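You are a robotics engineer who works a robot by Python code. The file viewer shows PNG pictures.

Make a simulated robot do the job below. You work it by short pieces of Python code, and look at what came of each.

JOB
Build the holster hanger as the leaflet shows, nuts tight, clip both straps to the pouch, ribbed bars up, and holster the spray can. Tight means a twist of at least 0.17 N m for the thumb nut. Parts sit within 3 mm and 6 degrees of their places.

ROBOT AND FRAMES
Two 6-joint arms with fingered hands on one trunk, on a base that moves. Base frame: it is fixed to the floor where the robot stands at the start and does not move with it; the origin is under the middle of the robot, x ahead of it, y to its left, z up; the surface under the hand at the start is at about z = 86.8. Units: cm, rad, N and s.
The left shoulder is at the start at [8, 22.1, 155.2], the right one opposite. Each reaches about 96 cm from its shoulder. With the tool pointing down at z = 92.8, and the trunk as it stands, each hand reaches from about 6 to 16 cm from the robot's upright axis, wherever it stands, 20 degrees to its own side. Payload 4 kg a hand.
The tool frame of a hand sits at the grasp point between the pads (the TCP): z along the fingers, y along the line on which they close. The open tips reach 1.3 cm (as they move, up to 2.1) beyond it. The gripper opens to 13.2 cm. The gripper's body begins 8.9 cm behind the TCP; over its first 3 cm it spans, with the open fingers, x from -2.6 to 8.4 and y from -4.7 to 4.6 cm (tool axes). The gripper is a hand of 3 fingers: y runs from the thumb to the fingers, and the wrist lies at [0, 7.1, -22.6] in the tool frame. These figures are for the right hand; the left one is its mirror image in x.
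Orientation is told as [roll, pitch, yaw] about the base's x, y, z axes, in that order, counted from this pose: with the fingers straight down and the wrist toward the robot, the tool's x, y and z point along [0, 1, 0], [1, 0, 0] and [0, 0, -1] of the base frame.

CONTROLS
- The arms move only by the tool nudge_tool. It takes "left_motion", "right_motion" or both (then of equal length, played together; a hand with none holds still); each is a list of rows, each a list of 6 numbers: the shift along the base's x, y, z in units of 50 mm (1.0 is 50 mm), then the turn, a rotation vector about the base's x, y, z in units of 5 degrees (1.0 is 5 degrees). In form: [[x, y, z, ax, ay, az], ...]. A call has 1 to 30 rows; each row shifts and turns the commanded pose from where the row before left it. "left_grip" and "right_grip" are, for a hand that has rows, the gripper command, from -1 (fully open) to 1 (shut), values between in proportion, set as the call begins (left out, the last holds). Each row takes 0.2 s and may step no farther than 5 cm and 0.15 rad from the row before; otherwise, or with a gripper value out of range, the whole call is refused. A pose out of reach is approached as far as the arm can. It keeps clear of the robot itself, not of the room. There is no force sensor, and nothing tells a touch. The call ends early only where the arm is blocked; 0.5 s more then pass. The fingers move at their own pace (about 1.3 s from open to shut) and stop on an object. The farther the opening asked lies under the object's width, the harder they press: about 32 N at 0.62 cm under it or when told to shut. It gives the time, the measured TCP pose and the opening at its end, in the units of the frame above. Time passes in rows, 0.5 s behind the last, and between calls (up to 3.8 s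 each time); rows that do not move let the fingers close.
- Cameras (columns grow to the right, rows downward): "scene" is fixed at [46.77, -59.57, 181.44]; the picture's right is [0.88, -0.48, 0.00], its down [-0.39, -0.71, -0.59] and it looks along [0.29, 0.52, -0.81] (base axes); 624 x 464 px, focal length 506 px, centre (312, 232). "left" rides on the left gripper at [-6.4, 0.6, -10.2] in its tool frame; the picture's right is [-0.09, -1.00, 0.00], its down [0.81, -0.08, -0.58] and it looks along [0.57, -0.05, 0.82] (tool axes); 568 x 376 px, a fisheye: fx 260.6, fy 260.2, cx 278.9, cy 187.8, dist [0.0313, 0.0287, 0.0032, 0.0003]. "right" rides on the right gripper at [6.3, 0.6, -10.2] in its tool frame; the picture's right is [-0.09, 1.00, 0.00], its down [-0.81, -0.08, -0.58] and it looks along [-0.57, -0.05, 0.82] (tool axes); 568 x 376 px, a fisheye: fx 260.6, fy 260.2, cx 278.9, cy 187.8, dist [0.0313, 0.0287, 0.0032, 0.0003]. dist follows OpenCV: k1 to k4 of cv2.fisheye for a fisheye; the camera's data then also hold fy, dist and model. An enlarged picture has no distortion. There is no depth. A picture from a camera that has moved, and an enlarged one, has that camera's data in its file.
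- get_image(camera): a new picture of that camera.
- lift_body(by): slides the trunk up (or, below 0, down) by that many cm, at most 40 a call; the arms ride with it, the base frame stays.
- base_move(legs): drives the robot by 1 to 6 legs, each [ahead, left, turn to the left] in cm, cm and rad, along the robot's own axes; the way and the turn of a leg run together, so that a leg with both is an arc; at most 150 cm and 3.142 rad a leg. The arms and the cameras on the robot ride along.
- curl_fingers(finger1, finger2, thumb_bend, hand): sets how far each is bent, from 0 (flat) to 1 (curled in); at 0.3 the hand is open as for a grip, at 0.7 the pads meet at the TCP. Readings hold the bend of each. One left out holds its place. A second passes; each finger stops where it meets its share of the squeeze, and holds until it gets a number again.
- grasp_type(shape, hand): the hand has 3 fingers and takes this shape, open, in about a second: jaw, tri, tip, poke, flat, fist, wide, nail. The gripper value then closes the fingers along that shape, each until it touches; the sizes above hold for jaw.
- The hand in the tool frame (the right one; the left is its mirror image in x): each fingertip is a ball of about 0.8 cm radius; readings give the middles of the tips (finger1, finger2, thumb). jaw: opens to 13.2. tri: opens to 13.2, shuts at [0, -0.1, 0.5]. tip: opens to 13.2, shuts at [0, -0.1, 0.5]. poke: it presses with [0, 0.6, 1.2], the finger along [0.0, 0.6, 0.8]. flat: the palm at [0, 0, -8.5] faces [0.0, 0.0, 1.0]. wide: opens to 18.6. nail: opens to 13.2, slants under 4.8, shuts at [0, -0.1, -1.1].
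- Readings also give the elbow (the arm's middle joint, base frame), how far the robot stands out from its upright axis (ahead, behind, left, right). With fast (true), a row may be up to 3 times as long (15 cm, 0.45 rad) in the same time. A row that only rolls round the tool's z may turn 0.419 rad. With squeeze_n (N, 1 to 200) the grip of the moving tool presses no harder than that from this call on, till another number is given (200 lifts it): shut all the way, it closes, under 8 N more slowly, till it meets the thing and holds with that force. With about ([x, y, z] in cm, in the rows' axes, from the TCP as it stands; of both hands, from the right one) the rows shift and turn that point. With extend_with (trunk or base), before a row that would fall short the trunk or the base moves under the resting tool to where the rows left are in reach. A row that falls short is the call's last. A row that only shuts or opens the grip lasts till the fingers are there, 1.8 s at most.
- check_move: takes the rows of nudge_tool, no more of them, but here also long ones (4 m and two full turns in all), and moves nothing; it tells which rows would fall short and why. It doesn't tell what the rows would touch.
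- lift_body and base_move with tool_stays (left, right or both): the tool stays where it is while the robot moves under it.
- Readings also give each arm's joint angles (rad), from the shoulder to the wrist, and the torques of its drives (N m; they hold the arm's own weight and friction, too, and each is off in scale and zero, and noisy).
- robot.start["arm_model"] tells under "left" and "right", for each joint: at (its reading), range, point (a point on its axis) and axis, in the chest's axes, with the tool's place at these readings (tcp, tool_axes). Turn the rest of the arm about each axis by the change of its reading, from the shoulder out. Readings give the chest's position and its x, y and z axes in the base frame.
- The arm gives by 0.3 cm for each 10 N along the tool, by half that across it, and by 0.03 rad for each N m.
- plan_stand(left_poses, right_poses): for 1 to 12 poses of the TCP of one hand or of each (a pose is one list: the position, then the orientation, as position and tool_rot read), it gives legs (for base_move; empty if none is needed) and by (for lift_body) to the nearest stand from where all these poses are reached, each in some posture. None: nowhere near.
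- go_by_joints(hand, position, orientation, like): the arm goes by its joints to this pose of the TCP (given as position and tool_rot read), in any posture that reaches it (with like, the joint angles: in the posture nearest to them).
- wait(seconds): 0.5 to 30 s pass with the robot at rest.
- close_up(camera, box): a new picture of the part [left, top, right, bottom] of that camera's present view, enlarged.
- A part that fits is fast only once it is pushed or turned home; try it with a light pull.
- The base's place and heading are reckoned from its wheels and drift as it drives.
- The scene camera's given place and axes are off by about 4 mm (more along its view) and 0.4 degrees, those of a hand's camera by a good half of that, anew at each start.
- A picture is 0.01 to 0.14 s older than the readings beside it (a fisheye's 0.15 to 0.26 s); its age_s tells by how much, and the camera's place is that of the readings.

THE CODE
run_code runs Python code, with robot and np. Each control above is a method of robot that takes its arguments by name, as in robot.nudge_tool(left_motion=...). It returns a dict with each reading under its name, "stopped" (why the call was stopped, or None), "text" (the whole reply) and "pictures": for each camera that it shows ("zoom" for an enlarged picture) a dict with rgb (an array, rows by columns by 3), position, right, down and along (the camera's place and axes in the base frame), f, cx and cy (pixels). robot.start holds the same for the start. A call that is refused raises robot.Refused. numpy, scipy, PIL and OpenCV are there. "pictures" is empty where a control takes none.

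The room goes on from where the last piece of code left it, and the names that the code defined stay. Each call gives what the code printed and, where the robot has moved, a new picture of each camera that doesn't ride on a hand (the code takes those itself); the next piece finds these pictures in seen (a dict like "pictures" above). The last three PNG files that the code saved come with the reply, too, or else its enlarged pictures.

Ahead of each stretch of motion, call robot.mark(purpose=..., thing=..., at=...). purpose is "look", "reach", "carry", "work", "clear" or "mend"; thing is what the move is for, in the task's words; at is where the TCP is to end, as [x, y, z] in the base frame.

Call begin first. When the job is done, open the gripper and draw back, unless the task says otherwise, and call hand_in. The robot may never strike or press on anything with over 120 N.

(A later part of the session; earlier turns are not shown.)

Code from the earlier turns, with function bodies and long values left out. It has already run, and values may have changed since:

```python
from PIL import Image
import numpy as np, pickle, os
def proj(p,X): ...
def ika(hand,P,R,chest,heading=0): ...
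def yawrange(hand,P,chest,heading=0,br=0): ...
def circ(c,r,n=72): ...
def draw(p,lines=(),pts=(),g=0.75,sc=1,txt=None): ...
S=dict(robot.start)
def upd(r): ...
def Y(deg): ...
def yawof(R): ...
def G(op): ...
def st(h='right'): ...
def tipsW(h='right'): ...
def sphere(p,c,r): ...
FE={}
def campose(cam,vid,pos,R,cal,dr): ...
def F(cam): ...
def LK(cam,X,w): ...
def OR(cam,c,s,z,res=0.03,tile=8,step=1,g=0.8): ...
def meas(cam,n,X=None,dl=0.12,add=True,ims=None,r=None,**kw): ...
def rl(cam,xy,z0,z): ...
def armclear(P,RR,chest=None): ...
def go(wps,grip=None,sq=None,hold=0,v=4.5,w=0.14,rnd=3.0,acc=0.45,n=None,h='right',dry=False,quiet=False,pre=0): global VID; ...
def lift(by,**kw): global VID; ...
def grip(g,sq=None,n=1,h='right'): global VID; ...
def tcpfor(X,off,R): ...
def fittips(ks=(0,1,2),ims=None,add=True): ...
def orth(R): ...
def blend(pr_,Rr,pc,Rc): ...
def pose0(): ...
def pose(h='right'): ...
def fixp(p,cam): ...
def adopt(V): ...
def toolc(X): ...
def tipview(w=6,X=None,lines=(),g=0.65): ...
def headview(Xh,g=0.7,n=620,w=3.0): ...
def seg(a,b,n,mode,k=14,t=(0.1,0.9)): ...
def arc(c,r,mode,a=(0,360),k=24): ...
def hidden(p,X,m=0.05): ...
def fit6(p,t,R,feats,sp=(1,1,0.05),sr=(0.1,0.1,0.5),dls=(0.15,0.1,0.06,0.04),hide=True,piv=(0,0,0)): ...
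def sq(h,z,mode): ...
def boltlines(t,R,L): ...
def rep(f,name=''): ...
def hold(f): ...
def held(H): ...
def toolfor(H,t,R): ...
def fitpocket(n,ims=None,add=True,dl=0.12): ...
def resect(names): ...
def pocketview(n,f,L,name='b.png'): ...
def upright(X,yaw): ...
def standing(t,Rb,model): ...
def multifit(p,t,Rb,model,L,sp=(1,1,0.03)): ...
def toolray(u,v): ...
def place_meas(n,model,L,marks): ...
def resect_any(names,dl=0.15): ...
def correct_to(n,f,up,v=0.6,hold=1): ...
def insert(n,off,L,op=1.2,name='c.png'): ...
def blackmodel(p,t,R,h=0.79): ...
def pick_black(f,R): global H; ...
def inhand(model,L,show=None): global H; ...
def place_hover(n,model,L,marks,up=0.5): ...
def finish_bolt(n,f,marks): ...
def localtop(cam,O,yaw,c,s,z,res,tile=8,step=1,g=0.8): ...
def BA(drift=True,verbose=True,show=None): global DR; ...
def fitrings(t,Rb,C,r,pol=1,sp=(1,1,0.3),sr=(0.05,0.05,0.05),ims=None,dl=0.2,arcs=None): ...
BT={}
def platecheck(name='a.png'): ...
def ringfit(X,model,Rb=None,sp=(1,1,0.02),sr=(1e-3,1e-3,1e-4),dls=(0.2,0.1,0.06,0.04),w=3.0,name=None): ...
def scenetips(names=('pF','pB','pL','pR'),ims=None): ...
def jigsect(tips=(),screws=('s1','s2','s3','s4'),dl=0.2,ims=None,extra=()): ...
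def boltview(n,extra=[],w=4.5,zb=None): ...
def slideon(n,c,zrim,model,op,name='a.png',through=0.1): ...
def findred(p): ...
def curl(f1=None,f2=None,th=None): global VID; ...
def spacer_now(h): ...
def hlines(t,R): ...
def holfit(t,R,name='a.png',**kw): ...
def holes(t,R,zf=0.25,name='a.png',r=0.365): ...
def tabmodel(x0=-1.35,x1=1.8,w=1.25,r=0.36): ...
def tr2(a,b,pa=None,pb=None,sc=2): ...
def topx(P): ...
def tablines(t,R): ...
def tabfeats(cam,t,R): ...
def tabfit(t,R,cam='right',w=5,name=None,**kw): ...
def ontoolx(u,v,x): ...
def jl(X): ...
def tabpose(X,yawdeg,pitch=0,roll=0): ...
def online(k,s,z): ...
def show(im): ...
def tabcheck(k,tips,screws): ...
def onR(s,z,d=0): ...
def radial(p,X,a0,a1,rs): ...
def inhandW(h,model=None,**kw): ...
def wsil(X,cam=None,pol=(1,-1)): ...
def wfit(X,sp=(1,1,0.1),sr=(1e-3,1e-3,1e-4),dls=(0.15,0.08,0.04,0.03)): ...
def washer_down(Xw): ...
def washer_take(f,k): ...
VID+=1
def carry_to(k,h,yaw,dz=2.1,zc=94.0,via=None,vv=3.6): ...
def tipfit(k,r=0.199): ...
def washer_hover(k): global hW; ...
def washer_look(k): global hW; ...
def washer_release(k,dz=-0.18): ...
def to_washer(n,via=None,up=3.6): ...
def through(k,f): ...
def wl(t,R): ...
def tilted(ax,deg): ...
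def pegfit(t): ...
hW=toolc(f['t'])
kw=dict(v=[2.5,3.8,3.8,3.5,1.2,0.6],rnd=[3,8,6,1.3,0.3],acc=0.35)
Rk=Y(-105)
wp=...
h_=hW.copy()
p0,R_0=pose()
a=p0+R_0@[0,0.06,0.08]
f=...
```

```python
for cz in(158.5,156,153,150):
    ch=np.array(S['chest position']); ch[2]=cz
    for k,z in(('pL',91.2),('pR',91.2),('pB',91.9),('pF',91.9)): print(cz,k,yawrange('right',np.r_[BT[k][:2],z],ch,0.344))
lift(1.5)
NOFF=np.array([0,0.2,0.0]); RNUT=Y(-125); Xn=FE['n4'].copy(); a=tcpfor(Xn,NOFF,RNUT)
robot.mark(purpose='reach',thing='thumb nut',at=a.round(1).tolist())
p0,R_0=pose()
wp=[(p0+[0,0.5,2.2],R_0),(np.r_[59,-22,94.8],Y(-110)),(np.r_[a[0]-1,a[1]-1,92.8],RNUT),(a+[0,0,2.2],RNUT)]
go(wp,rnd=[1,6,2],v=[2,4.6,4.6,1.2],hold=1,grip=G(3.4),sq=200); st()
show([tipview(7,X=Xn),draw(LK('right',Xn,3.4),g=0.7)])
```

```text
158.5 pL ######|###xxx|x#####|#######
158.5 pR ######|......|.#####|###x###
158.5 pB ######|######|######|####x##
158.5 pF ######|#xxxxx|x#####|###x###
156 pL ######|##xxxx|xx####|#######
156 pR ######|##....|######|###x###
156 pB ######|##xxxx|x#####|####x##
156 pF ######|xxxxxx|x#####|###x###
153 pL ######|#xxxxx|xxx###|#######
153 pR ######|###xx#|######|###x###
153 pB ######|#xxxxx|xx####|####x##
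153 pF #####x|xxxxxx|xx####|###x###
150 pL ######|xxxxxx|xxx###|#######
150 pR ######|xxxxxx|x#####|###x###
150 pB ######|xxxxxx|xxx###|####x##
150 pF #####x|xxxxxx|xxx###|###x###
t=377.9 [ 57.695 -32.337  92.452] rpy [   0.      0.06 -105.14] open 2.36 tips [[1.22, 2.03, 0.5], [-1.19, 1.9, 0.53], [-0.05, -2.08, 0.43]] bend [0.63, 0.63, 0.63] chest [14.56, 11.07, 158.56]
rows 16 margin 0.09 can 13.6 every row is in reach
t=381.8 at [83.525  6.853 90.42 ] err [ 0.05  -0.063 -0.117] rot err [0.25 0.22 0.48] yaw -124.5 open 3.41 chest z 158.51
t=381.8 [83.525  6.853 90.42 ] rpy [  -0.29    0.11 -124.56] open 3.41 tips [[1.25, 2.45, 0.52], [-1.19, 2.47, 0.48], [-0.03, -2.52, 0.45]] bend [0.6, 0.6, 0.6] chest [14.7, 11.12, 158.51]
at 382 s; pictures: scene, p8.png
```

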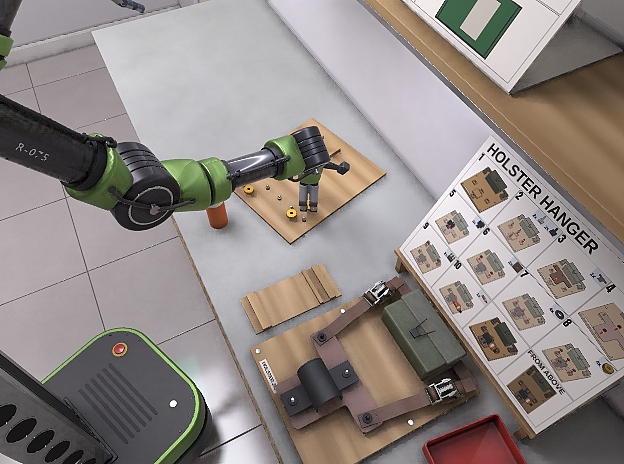

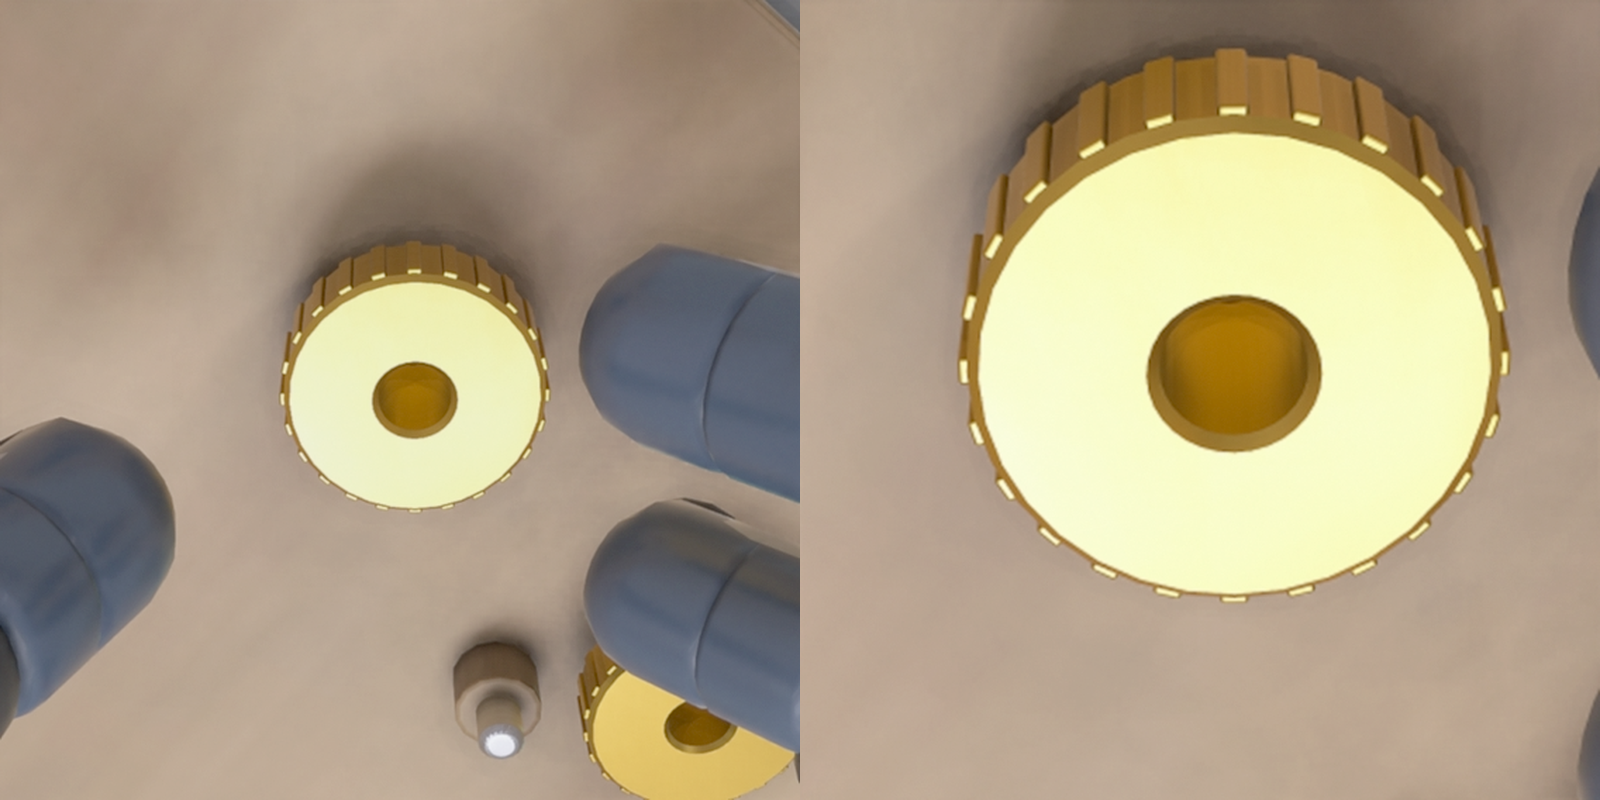

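```python
NM=[arc([0,0,0],1.155,-1,k=60),arc([0,0,0],0.385,1,k=32)]
def nfit(X,sp=(1,1,0.1),sr=(1e-3,1e-3,1e-4),dls=(0.15,0.08,0.04,0.03)):
    X=np.array(X,float); fs=[ringfit(X,m,sp=sp,sr=sr,dls=dls,w=3.6) for m in(NM,[arc([0,0,0],1.155,0,k=60),arc([0,0,0],0.385,0,k=32)])]
    return min(fs,key=lambda f:f['res'])
f=nfit(Xn,sp=(1,1,1)); print(f['t'],f['res'],toolc(f['t']))
f=nfit(Xn); print(f['t'],f['res'],toolc(f['t'])); i0=f['im']
a=tcpfor(f['t'],NOFF,RNUT)
go([(a+[0,0,1.0],RNUT),(a,RNUT)],v=[1.0,0.6],rnd=0.3,hold=1)
f=nfit(f['t'],sp=(1,1,0.3)); print('down',f['t'],f['res'],toolc(f['t']))
grip(1,sq=10,n=2)
f=nfit(f['t'],sp=(1,1,0.2),sr=(0.05,0.05,1e-4)); h0=toolc(f['t']); print('closed',h0,f['res'])
robot.mark(purpose='carry',thing='thumb nut',at=np.r_[BT['pL'][:2],91.4].round(1).tolist())
p0,R_0=pose(); go([(p0+[0,0,1.5],R_0)],v=0.8,hold=1); st()
p1,R1=pose(); f=nfit(p1+R1@h0,sp=(1,1,0.2),sr=(0.1,0.1,1e-4)); rep(f); hN=toolc(f['t']); print(hN)
show([i0,tipview(6),f['im']])
```

```text
[83.376  6.528 88.317] 0.0026299978052317587 [0.073 0.355 2.102]
[83.377  6.527 88.32 ] 0.0027416721441274883 [0.075 0.355 2.099]
rows 6 margin 0.69 can 13.7 every row is in reach
t=383.3 at [83.333  6.709 88.471] err [-0.158  0.018  0.151] rot err [-0.14 -0.17 -0.04] yaw -125.0 open 3.41 chest z 158.51
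down [83.258  6.516 88.407] 0.0026295005066287974 [0.049 0.201 0.064]
t=385.0 [83.334  6.705 88.436] rpy [   0.17   -0.06 -125.02] open 1.7 tips [[1.22, 1.7, 0.48], [-1.18, 1.66, 0.44], [0.0, -1.58, 0.39]] bend [0.65, 0.65, 0.65] chest [14.72, 11.13, 158.51]
closed [ 0.02   0.308 -0.036] 0.003366609177013822
rows 5 margin 0.72 can 13.5 every row is in reach
t=386.8 at [83.395  6.699 89.954] err [ 0.061 -0.006  0.018] rot err [ 0.05 -0.01 -0.05] yaw -125.1 open 1.69 chest z 158.51
t=386.8 [83.395  6.699 89.954] rpy [   0.17   -0.06 -125.02] open 1.69 tips [[1.22, 1.7, 0.48], [-1.18, 1.66, 0.44], [0.0, -1.58, 0.39]] bend [0.65, 0.65, 0.65] chest [14.73, 11.13, 158.51]
 [83.243  6.431 89.993] tilt [ 1.4 -0.7] yaw -0.0 sd [0.029 0.022 0.06 ] [1.  1.1 0. ] res 0.003 n 91
[ 0.03   0.306 -0.039]
at 387 s; pictures: scene, p9.png
```

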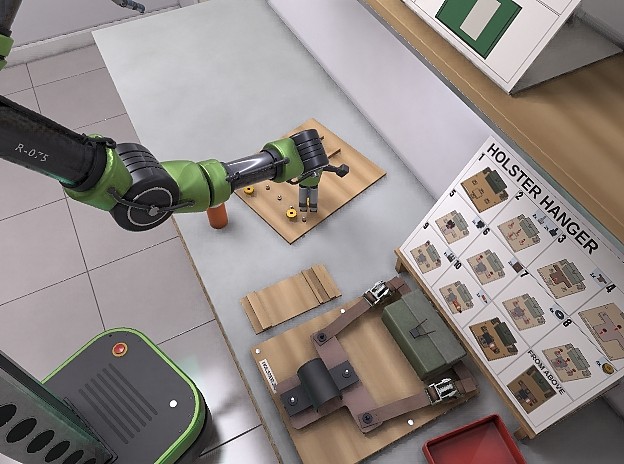

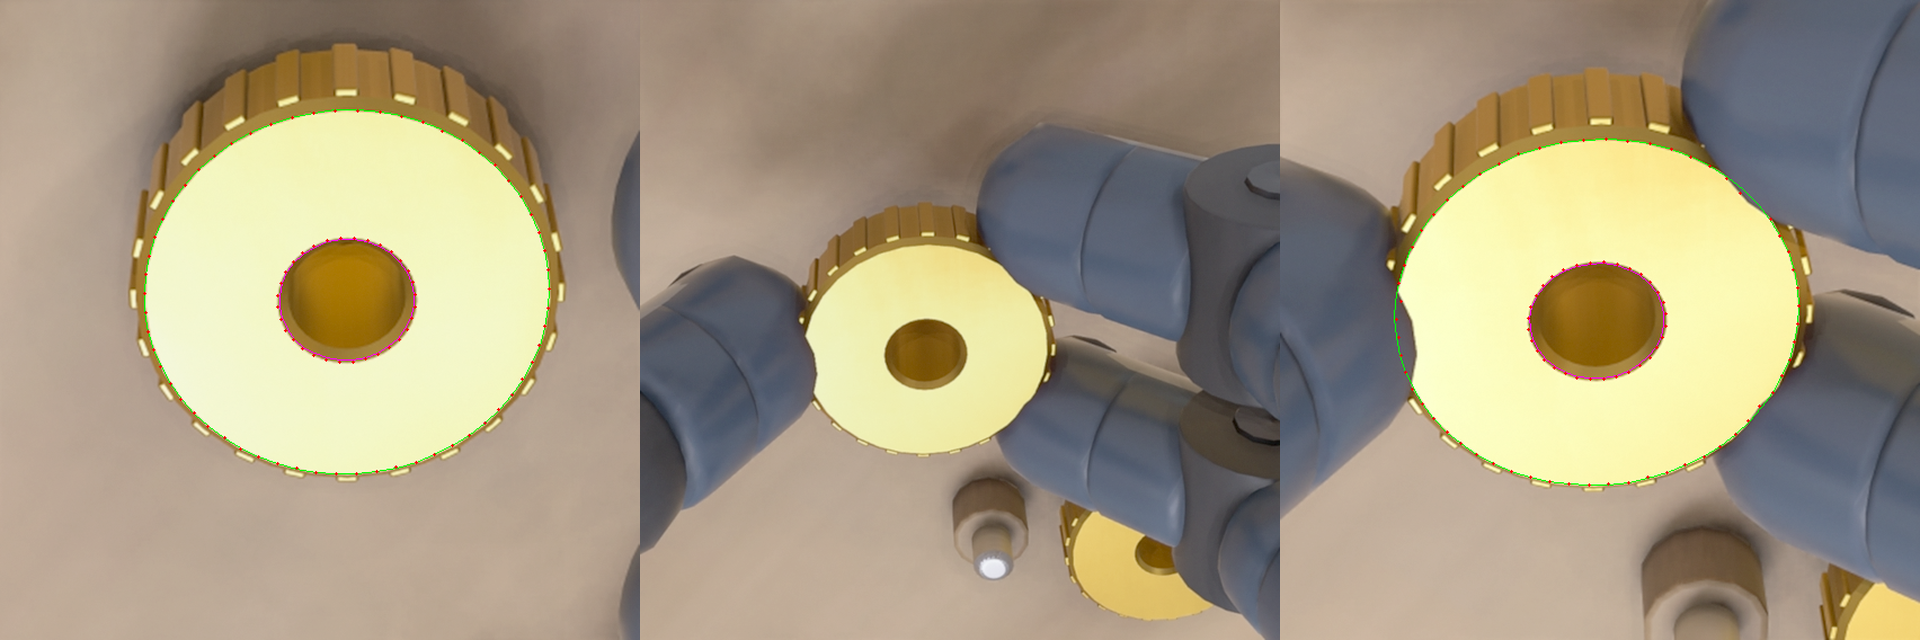

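```python
ims=[]; scenetips(ims=ims)
NH=1.55
for yw in(-60,-65,-70,-75): print(yw,[round(ika('right',np.r_[BT['pL'][:2],z],Y(yw),np.array(S['chest position']),0.344)[0][1],3) for z in(91.3,92.3,93.5)])
Rk=Y(-70); a=tcpfor(BT['pL']+[0,0,NH+0.6],hN,Rk); p0,R_0=pose()
wp=[(np.r_[81.5,3,92.6],Y(-120)),(np.r_[a[0]+0.4,a[1]+1.2,93.6],Y(-76)),(a+[0,0,0.5],Rk),(a,Rk)]
go(wp,v=[2.5,4.2,1.0,0.5],rnd=[3,1.0,0.3],acc=0.4,hold=1); st()
def nut_hover(k,extra=True):
    global hN
    jigsect(tips=[n for n in BT if n!=k and n not in NUTON])
    p1,R1=pose(); f=nfit(p1+R1@hN,sp=(1,1,0.04),sr=(0.05,0.05,1e-4)); rep(f); hN=toolc(f['t']); b=f['t']+f['R']@[0,0,-NH]; print(hN,'bottom-tip',b-BT[k])
    t=f['t']; L=[circ(t,1.155),circ(t,0.385),circ(b,0.6),circ(BT[k],0.199)]
    show([draw(LK('right',t-[0,0,0.8],5.5),L,g=0.6),draw(LK('scene',t-[0,0,0.8],6),L,g=0.6,sc=2)]); return f
NUTON=set(); f=nut_hover('pL')
```

```text
pF [-0.032 -0.056 -0.   ] res 0.002
pB [ 0.018 -0.004  0.   ] res 0.002
pL [ 0.016 -0.     0.   ] res 0.003
pR [0.008 0.015 0.   ] res 0.003
-60 [np.float64(0.044), np.float64(0.011), np.float64(-0.027)]
-65 [np.float64(0.068), np.float64(0.036), np.float64(-0.001)]
-70 [np.float64(0.094), np.float64(0.063), np.float64(0.027)]
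-75 [np.float64(0.124), np.float64(0.094), np.float64(0.059)]
rows 15 margin 0.05 can 13.8 every row is in reach
t=390.1 at [ 68.44  -24.058  92.247] err [-0.033 -0.084  0.082] rot err [ 0.24 -0.12 -0.03] yaw -70.0 open 1.66 chest z 158.51
t=390.1 [ 68.44  -24.058  92.247] rpy [  0.23   0.17 -69.96] open 1.66 tips [[1.18, 1.67, 0.48], [-1.18, 1.66, 0.44], [0.0, -1.58, 0.39]] bend [0.65, 0.65, 0.65] chest [14.74, 11.01, 158.51]
   pF [-0.037 -0.01 ] res 0.002
   pB [0.093 0.001] res 0.007
   pR [-0.029 -0.085] res 0.002
   s1 [-0.007  0.007] res 0.010
   s3 [0.006 0.005] res 0.009
   s4 [0.039 0.018] res 0.011
jigsect [-0.052  0.004 -0.043] [ 0.08 -0.04  0.1 ] res [0.005 0.059 0.029]
 [ 68.551 -24.283  92.258] tilt [-0.1  3.1] yaw -0.0 sd [0.022 0.01  0.037] [1.4 1.1 0. ] res 0.005 n 91
[ 0.074  0.271 -0.054] bottom-tip [-0.138 -0.033  0.655]
at 390 s; pictures: scene, p10.png
```

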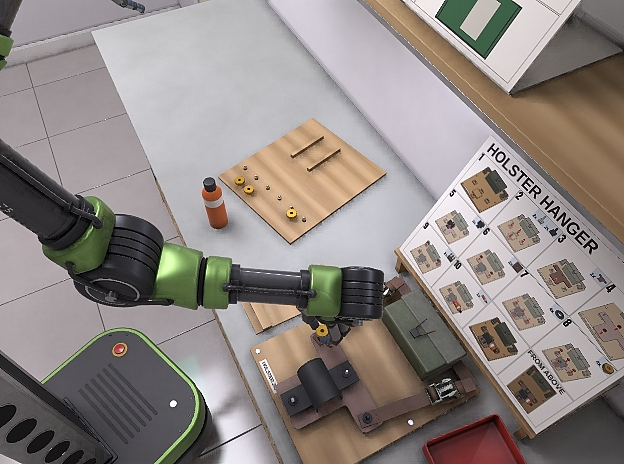

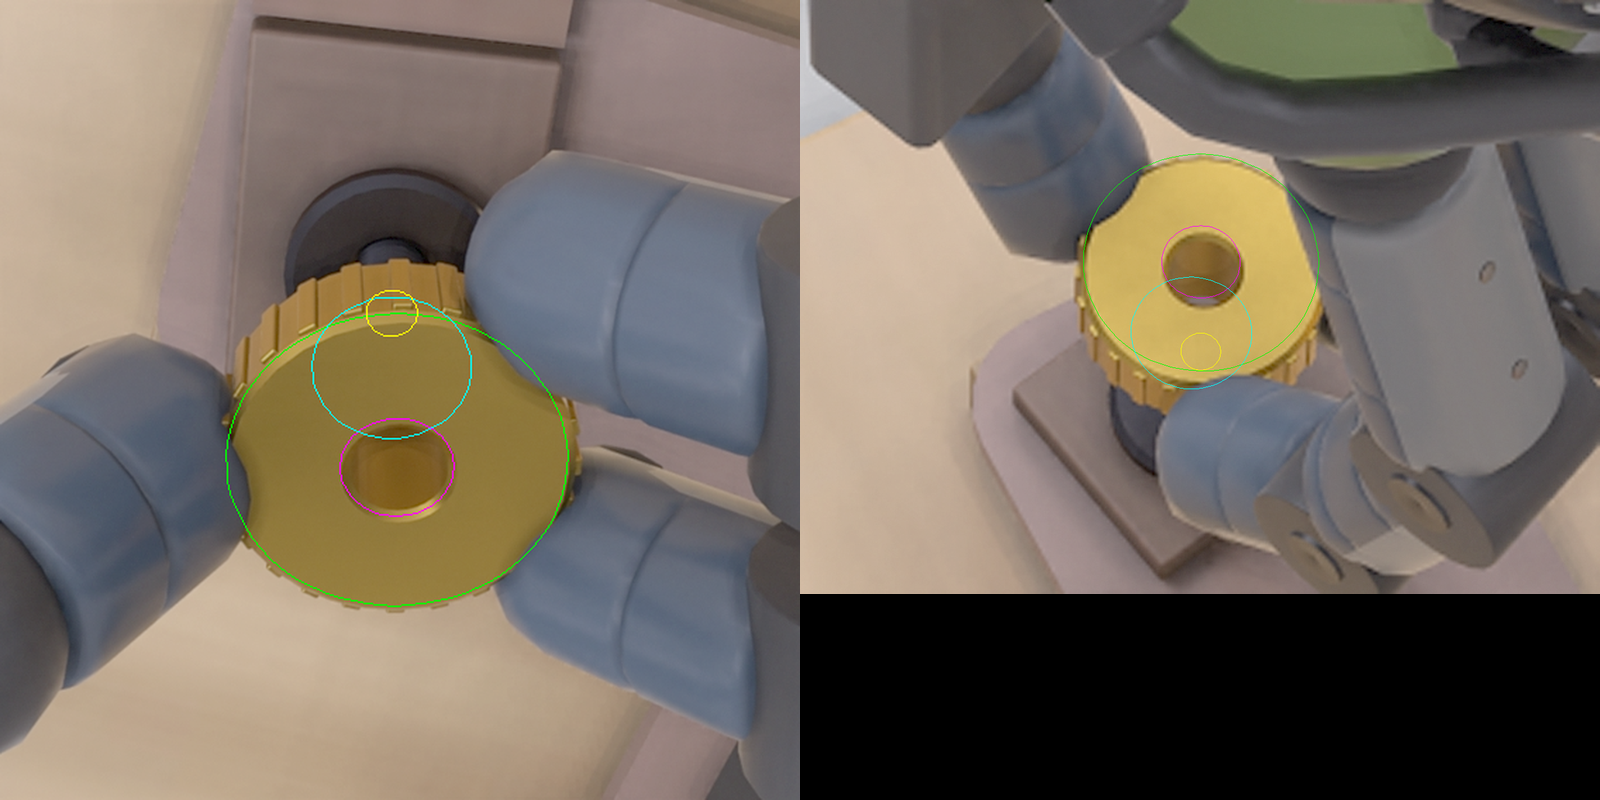

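```python
hN=np.array([0.03,0.306,-0.04])
def nutscene(t,k=None):
    p=LK('scene',t,4); best=None
    for pol in((-1,1),(0,0)):
        g=fit6(p,t,np.eye(3),[arc([0,0,0],1.155,pol[0],k=60),arc([0,0,0],0.385,pol[1],k=40)],sp=(0.3,0.3,1e-3),sr=(1e-4,1e-4,1e-4),dls=(0.15,0.08,0.05),hide=False)
        if best is None or g['res']<best['res']: best=g
    best['im']=draw(p,[circ(best['t'],1.155),circ(best['t'],0.385)],[best['E']],g=0.6,sc=2); return best
go([(pose()[0]+[0.07,0.07,-0.45],pose()[1])],v=0.35,hold=1); tq0=np.array(S['right_joint torques'])
jigsect(tips=('pF','pB','pR')); p1,R1=pose(); t=p1+R1@hN; print('hand',t-BT['pL']-[0,0,NH])
g=nutscene(t); print('scene',g['t']-BT['pL']-[0,0,NH],g['res'])
show([draw(LK('right',t-[0,0,0.8],5.5),[circ(t,1.155),circ(t,0.385),circ(np.r_[BT['pL'][:2],89.1],0.9)],g=0.6),g['im']])
```

```text
rows 4 margin 0.06 can 31.7 every row is in reach
t=391.0 at [ 68.566 -24.065  91.819] err [ 0.108 -0.081  0.064] rot err [-0.17  0.03 -0.13] yaw -70.1 open 1.66 chest z 158.51
   pF [ 0.026 -0.007] res 0.001
   pB [0.05 0.05] res 0.008
   pR [ 0.003 -0.016] res 0.002
   s1 [ 0.018 -0.068] res 0.010
   s3 [ 0.005 -0.043] res 0.011
   s4 [-0.001  0.016] res 0.009
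jigsect [-0.049  0.055  0.026] [ 0.03 -0.02  0.12] res [0.022 0.027 0.021 0.019]
hand [ 0.044 -0.037  0.279]
scene [ 0.028 -0.037  0.279] 0.00803961219829187
at 391 s; pictures: scene, p11.png
```

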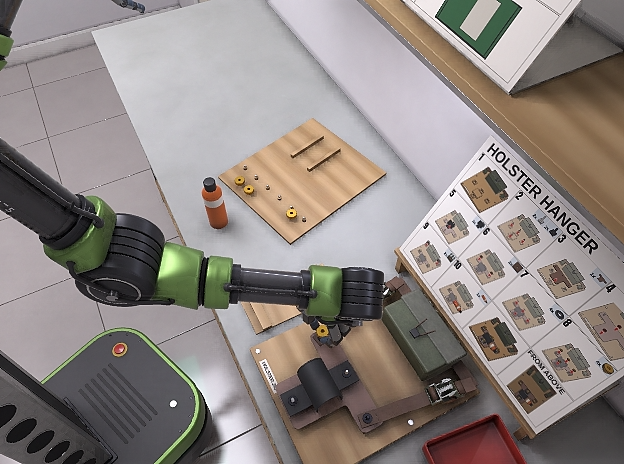

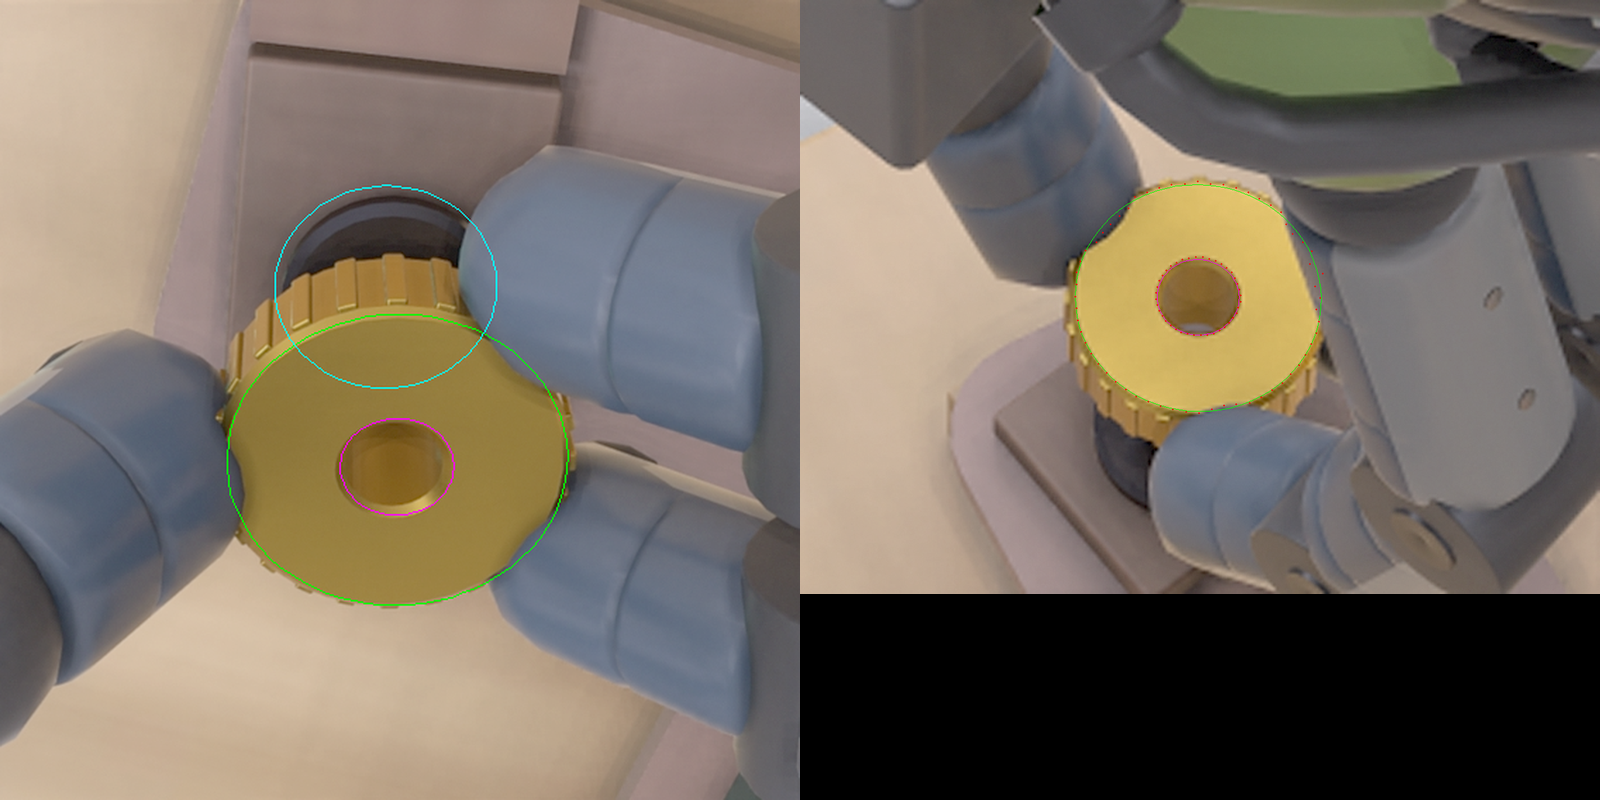

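```python
CMD=[pose()[0].copy()]
go([(pose()[0]+[-0.01,0.03,-0.62],pose()[1])],v=0.25,hold=1); print(np.array(S['right_joint torques'])-tq0)
def nutstate(k,showit=True):
    jigsect(tips=[n for n in BT if n!=k and n not in NUTON]); p1,R1=pose(); t=p1+R1@hN; print('hand: bottom-tip',t-BT[k]-[0,0,NH])
    g=nutscene(t); print('scene',g['t']-BT[k]-[0,0,NH],'%.4f'%g['res'])
    if showit: show([draw(LK('right',t-[0,0,0.4],4.5),[circ(t,1.155),circ(t,0.385)],g=0.6),g['im']])
    return t
t=nutstate('pL')
```

```text
rows 6 margin 0.08 can 31.6 every row is in reach
t=393.1 at [ 68.522 -23.9    91.118] err [ 0.016  0.081 -0.107] rot err [-0.03  0.02 -0.12] yaw -70.1 open 1.66 chest z 158.51
[-0.48 -0.9   0.85  0.02  0.41 -0.3   0.16]
   pF [-0.021  0.033] res 0.002
   pB [0.061 0.008] res 0.012
   pR [-0.062 -0.063] res 0.002
   s1 [0.032 0.009] res 0.013
   s3 [-0.    -0.018] res 0.008
   s4 [0.031 0.008] res 0.009
jigsect [ 0.011 -0.085 -0.05 ] [ 0.03  0.02 -0.01] res [0.007 0.028 0.017]
hand: bottom-tip [ 0.06  -0.011 -0.498]
scene [ 0.018  0.104 -0.498] 0.0055
at 393 s; pictures: scene, p0.png
```

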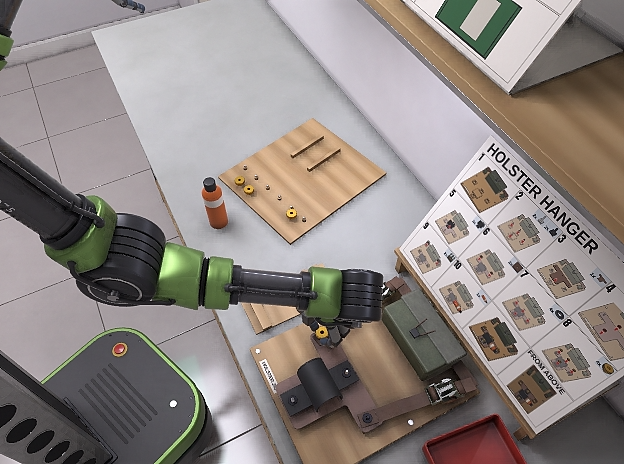

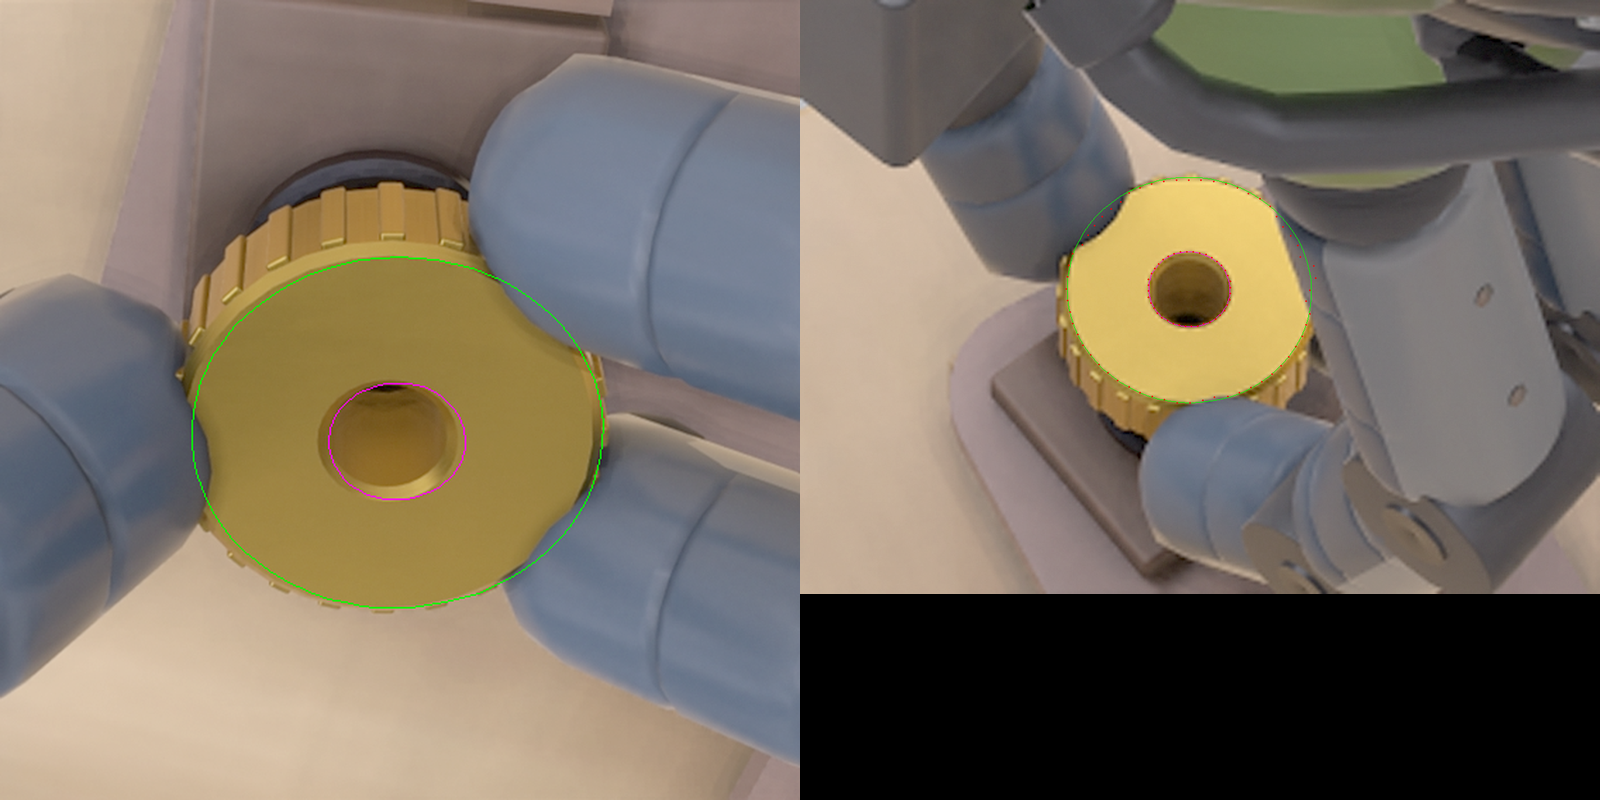

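```python
z0=pose()[0][2]
go([(pose()[0]+[0,0,-0.3],pose()[1])],v=0.2,hold=1); print(np.array(S['right_joint torques'])-tq0)
t=nutstate('pL')
```

```text
rows 5 margin 0.1 can 31.6 every row is in reach
t=394.2 at [ 68.522 -23.9    91.022] err [-0.011  0.085  0.255] rot err [-0.06 -0.04  0.01] yaw -70.1 open 1.67 chest z 158.47
[-0.44 -2.04  0.62 -1.17  0.34  0.05 -0.03]
   pF [-0.005  0.018] res 0.002
   pB [0.028 0.021] res 0.012
   pR [-0.022 -0.016] res 0.002
   s1 [ 0.036 -0.01 ] res 0.011
   s3 [-0.013  0.015] res 0.010
   s4 [ 0.057 -0.033] res 0.006
jigsect [ 0.021 -0.005 -0.032] [ 0.06  0.09 -0.1 ] res [0.019 0.018 0.065]
hand: bottom-tip [ 0.069  0.068 -0.575]
scene [ 0.008  0.107 -0.575] 0.0051
at 394 s; pictures: scene, p1.png
```

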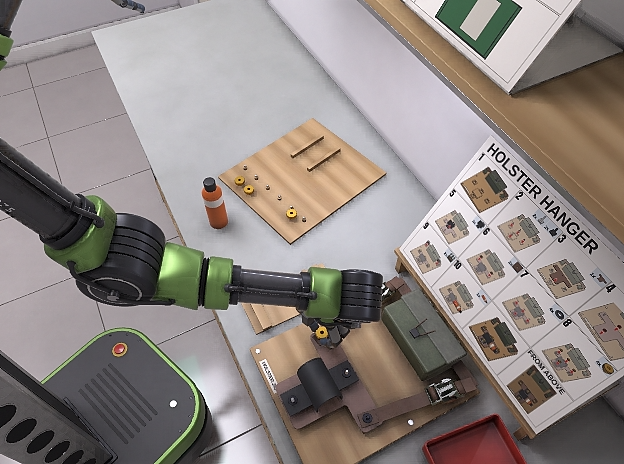

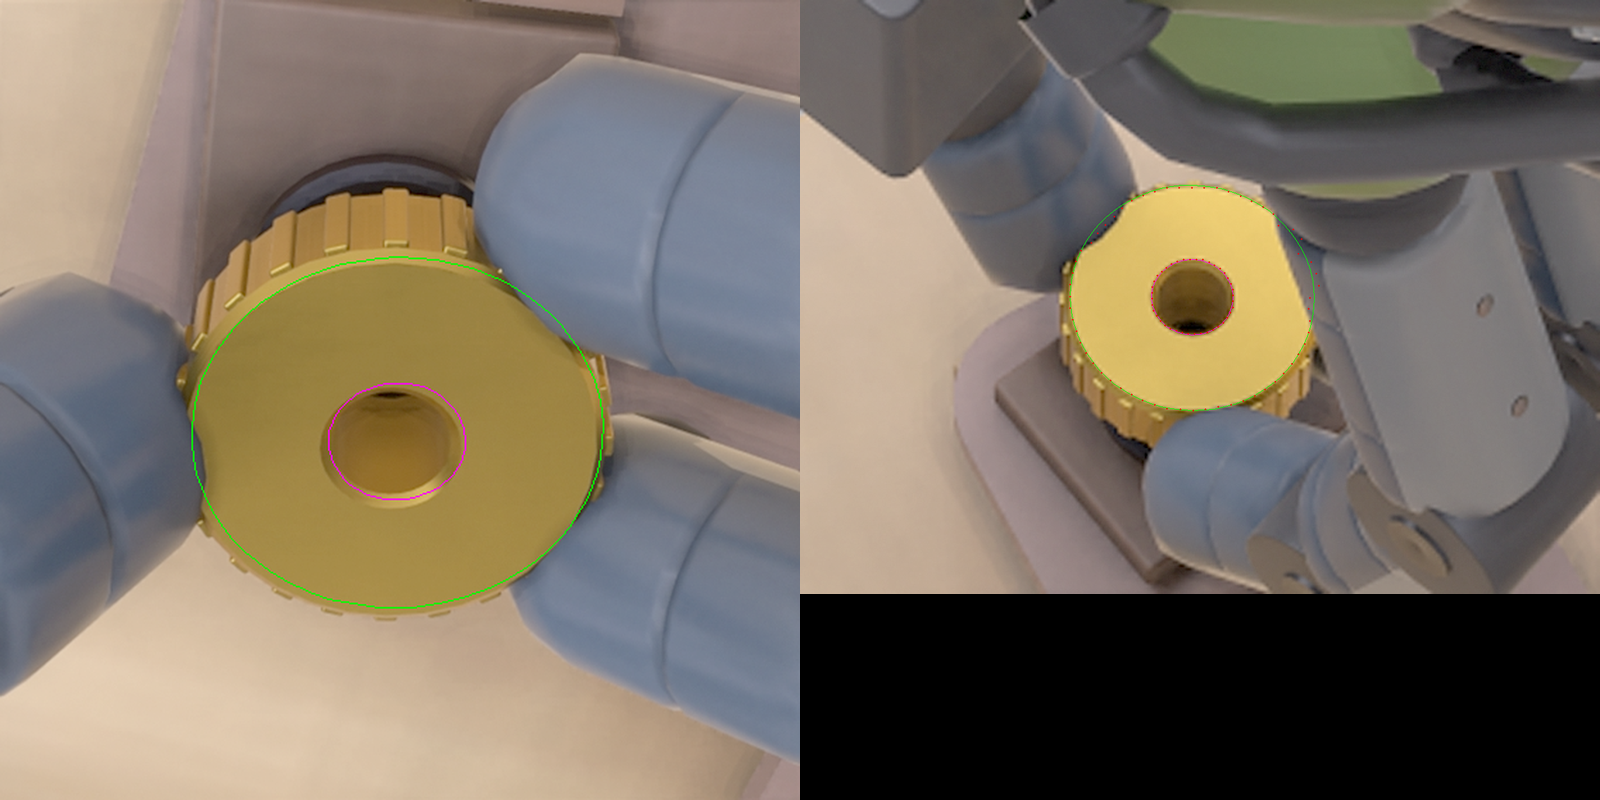

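```python
import inspect
st(); print(S['right_joint angles'] if 'right_joint angles' in S else [k for k in S]); print(S['right_joint torques'], tq0)
t=nutstate('pL')
```

```text
t=394.2 [ 68.542 -23.905  90.991] rpy [  0.23   0.06 -69.96] open 1.67 tips [[1.18, 1.67, 0.48], [-1.2, 1.7, 0.4], [0.0, -1.58, 0.39]] bend [0.65, 0.65, 0.66] chest [14.65, 10.92, 158.47]
[0.857, 0.297, 0.0, 1.087, 0.463, -1.913, 0.744]
[-0.33, 12.4, 0.11, 4.76, 0.5, -0.5, -0.39] [ 0.11 14.44 -0.51  5.93  0.16 -0.55 -0.36]
   pF [-0.027  0.036] res 0.002
   pB [ 0.015 -0.019] res 0.013
   pR [-0.068  0.015] res 0.002
   s1 [-0.007 -0.032] res 0.012
   s3 [-0.029  0.037] res 0.010
   s4 [-0.004 -0.03 ] res 0.008
jigsect [ 0.017 -0.011 -0.026] [ 0.1   0.05 -0.1 ] res [0.02  0.016 0.042]
hand: bottom-tip [ 0.065  0.062 -0.57 ]
scene [ 0.005  0.106 -0.57 ] 0.0054
at 394 s; pictures: p2.png
```

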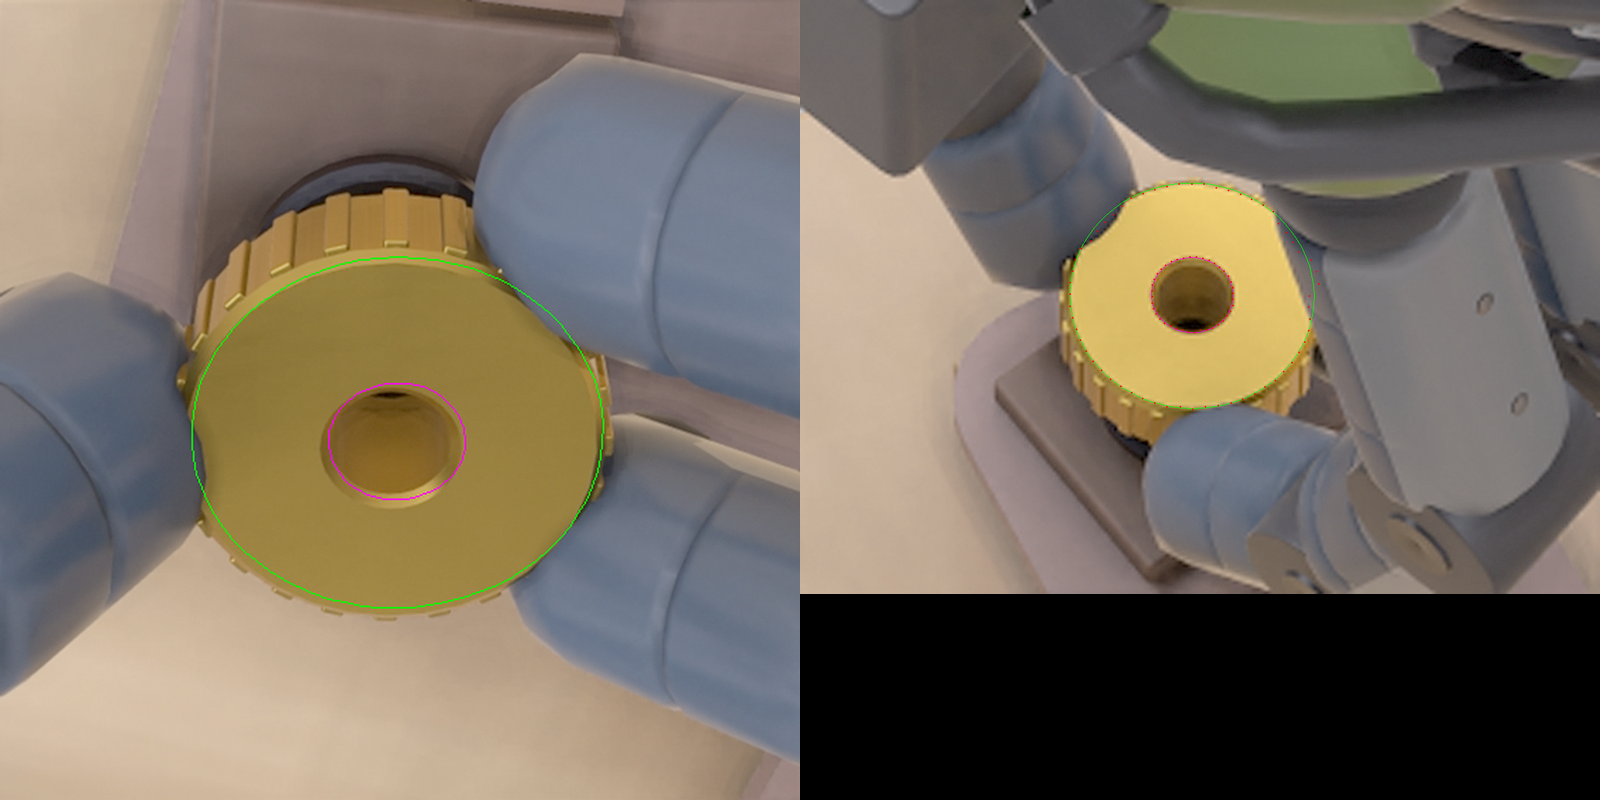

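```python
def ease(n,r=2):
    w=np.ones(n); 
    for i in range(min(r,n//2)): w[i]=w[-1-i]=(i+1)/(r+1)
    return w/w.sum()
def turn(deg,C=None,d=(0,0,0),grip=None,sq=None,hold=1,rate=8.4,pre=0,quiet=False,r=1):
    """roll about the vertical through C by deg, shifting by d"""
    global VID
    p,R=pose(); n=2
    while (abs(deg)*ease(n,r)).max()>rate: n+=1
    w=ease(n,r); rows=np.zeros((n,6)); rows[:,5]=deg*w/5; rows[:,:3]=np.outer(w,d)/5
    rows=np.r_[np.zeros((pre,6)),rows,np.zeros((hold,6))]
    kw={'right_motion':rows.tolist()}
    if C is not None: kw['about']=[C[0]-p[0],C[1]-p[1],0.0]
    ck=robot.check_move(**kw)['text'].split('\n')[0]
    assert 'every row' in ck,ck
    if grip is not None: kw['right_grip']=grip
    if sq is not None: kw['squeeze_n']=sq
    upd(robot.nudge_tool(**kw)); VID+=1
    p,R=pose()
    if not quiet: print('t=%.1f'%S['time_s'],p,'yaw %.1f'%yawof(R),'open',S['right_opening'],'tq',S['right_joint torques'],'q',S['right_joint angles'],'chest',S['chest position'][2])
print([k for k in S if 'right' in k])
print(robot.start['arm_model']['right'])
```

```text
['right_position', 'right_tool_rot', 'right_opening', 'right_shape', 'right_bend', 'right_fingertips', 'right_joint angles', 'right_joint torques', 'right_elbow', "right joints allow a turn about the tool's z of"]
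{'at': [0.01152, 0.84631, 0.0, 0.48346, -0.0082, -2.02545, -0.01239], 'range': [[-1.8675, 1.8675], [-1.15192, 2.16421], [0.0, 0.0], [0.03491, 2.56563], [-2.86234, 2.86234], [-2.00713, 2.00713], [-3.00197, 3.00197]], 'point': [[7.37, -22.08, 10.4], [7.41, -22.08, 0.04], [15.86, -22.18, -7.38], [38.09, -22.43, -21.85], [47.83, -22.54, -28.11], [70.43, -22.8, -33.58], [65.97, -22.8, -38.97]], 'axis': [[0.0038, 0.0, -1.0], [-0.0114, -0.9999, 0.0], [0.0, 0.0, 0.0], [-0.0114, -0.9999, 0.0], [0.9719, -0.0111, -0.2351], [-0.0095, -0.9999, 0.0079], [-0.6381, 0.0, -0.7699]], 'slides': [False, False, False, False, False, False, False], 'tcp': [63.5, -22.8, -56.19], 'tool_axes': [[0.0, 1.0, 0.0], [1.0, 0.0, 0.0061], [0.0061, 0.0, -1.0]]}
at 394 s; pictures: none, as the robot has not moved
```

```python
print(S["right joints allow a turn about the tool's z of"])
p,R=pose(); C=p+R@hN; print(C)
im0=LK('right',C-[0,0,0.4],4.5); s0=LK('scene',C,4)
robot.mark(purpose='work',thing='thumb nut',at=[68.3,-24.35,90.98])
turn(-120,C=(C+BT['pL'])/2)
t=nutstate('pL')
print(S["right joints allow a turn about the tool's z of"]); st()
```

```text
[2.094, -0.349]
[ 68.671 -24.19   91.035]
t=398.2 [ 68.957 -24.275  91.031] yaw 170.0 open 1.67 tq [-0.29, 7.48, -0.93, 6.45, 0.25, 0.45, 0.08] q [0.794, -0.033, 0.0, 1.501, 0.248, -0.803, 2.751] chest 158.46
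   s1 [0.002 0.002] res 0.007
jigsect [-0.015 -0.025 -0.006] [-0.   -0.    0.01] res [0.002]
hand: bottom-tip [ 0.029 -0.024 -0.54 ]
scene [ 0.042  0.065 -0.54 ] 0.0062
[0.0, -2.618]
t=398.2 [ 68.942 -24.3    91.025] rpy [  0.   0. 170.] open 1.67 tips [[1.16, 1.65, 0.4], [-1.2, 1.7, 0.4], [0.0, -1.58, 0.39]] bend [0.65, 0.65, 0.66] chest [14.61, 10.95, 158.46]
at 398 s; pictures: scene, p3.png
```

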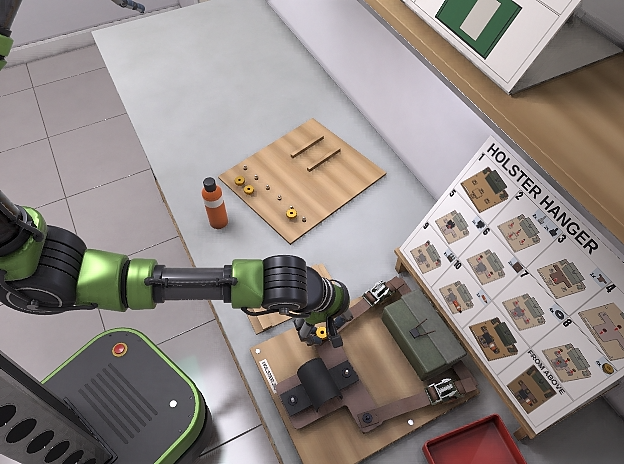

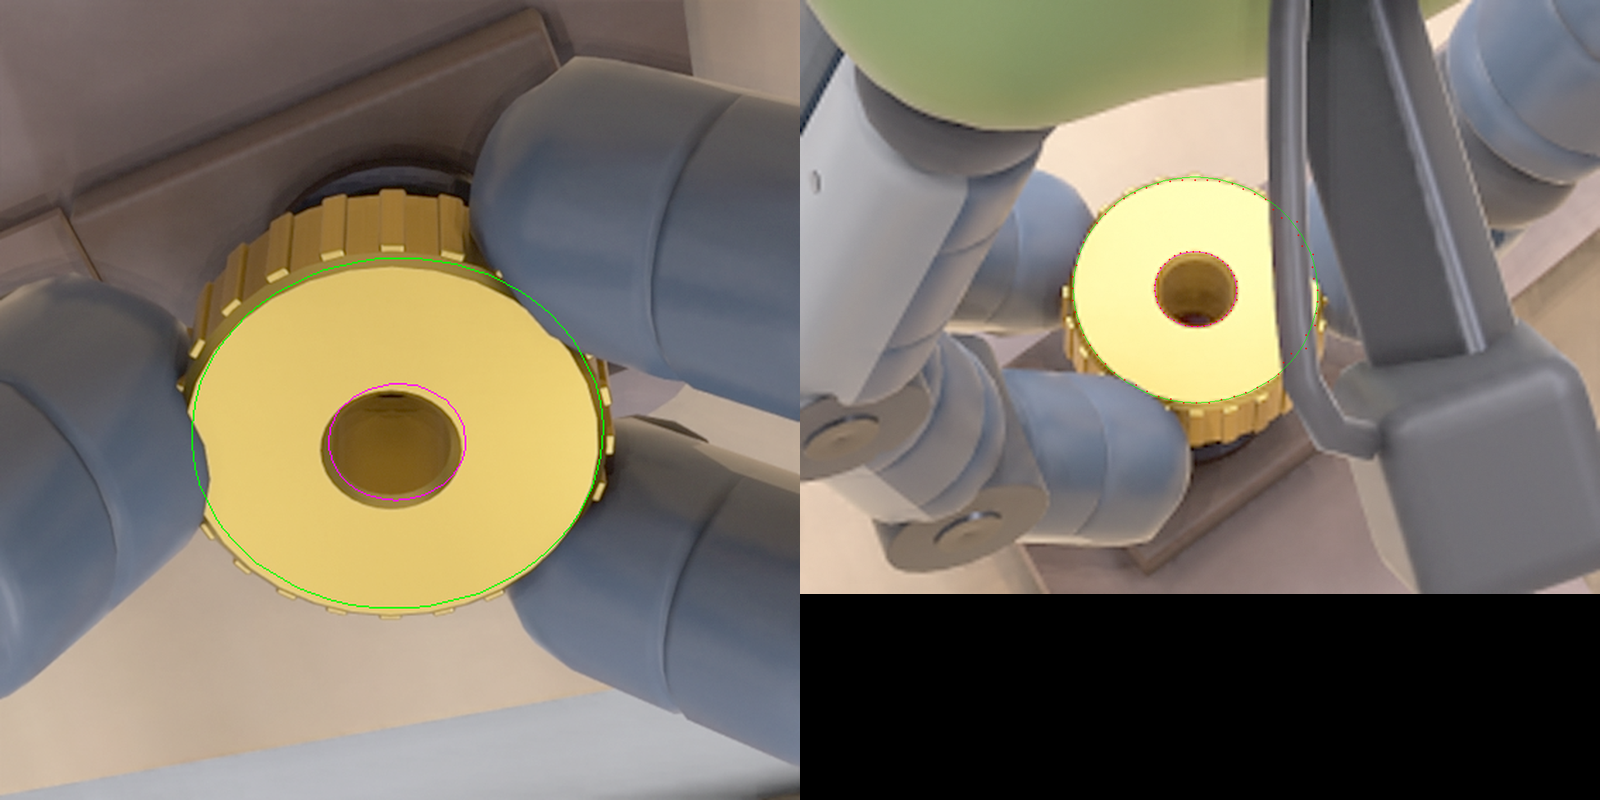

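```python
def nutraw(p,t):
    best=None
    for pol in((-1,1),(0,0)):
        g=fit6(p,t,np.eye(3),[arc([0,0,0],1.155,pol[0],k=60),arc([0,0,0],0.385,pol[1],k=40)],sp=(0.3,0.3,1e-3),sr=(1e-4,1e-4,1e-4),dls=(0.15,0.08,0.05),hide=False)
        if best is None or g['res']<best['res']: best=g
    return best
s1=LK('scene',C,4)
for s in (s0,s1):
    g=nutraw(s,C); print(g['t'],g['res'],proj(s,g['t']),s['cx'],s['cy'],s['f'],s['along'],s['position'])
show([Image.fromarray(s0['rgb']),Image.fromarray(s1['rgb'])])
```

```text
[ 68.611 -24.146  91.035] 0.005325085503178807 [[306.194 230.737]] 145.6 -1374.4 8092.6 [ 0.29   0.511 -0.809] [ 46.196 -59.716 181.953]
[ 68.655 -24.175  91.035] 0.005340456708744959 [[310.522 230.995]] 145.6 -1374.4 8092.6 [ 0.29   0.511 -0.809] [ 46.196 -59.716 181.953]
at 398 s; pictures: p4.png
```

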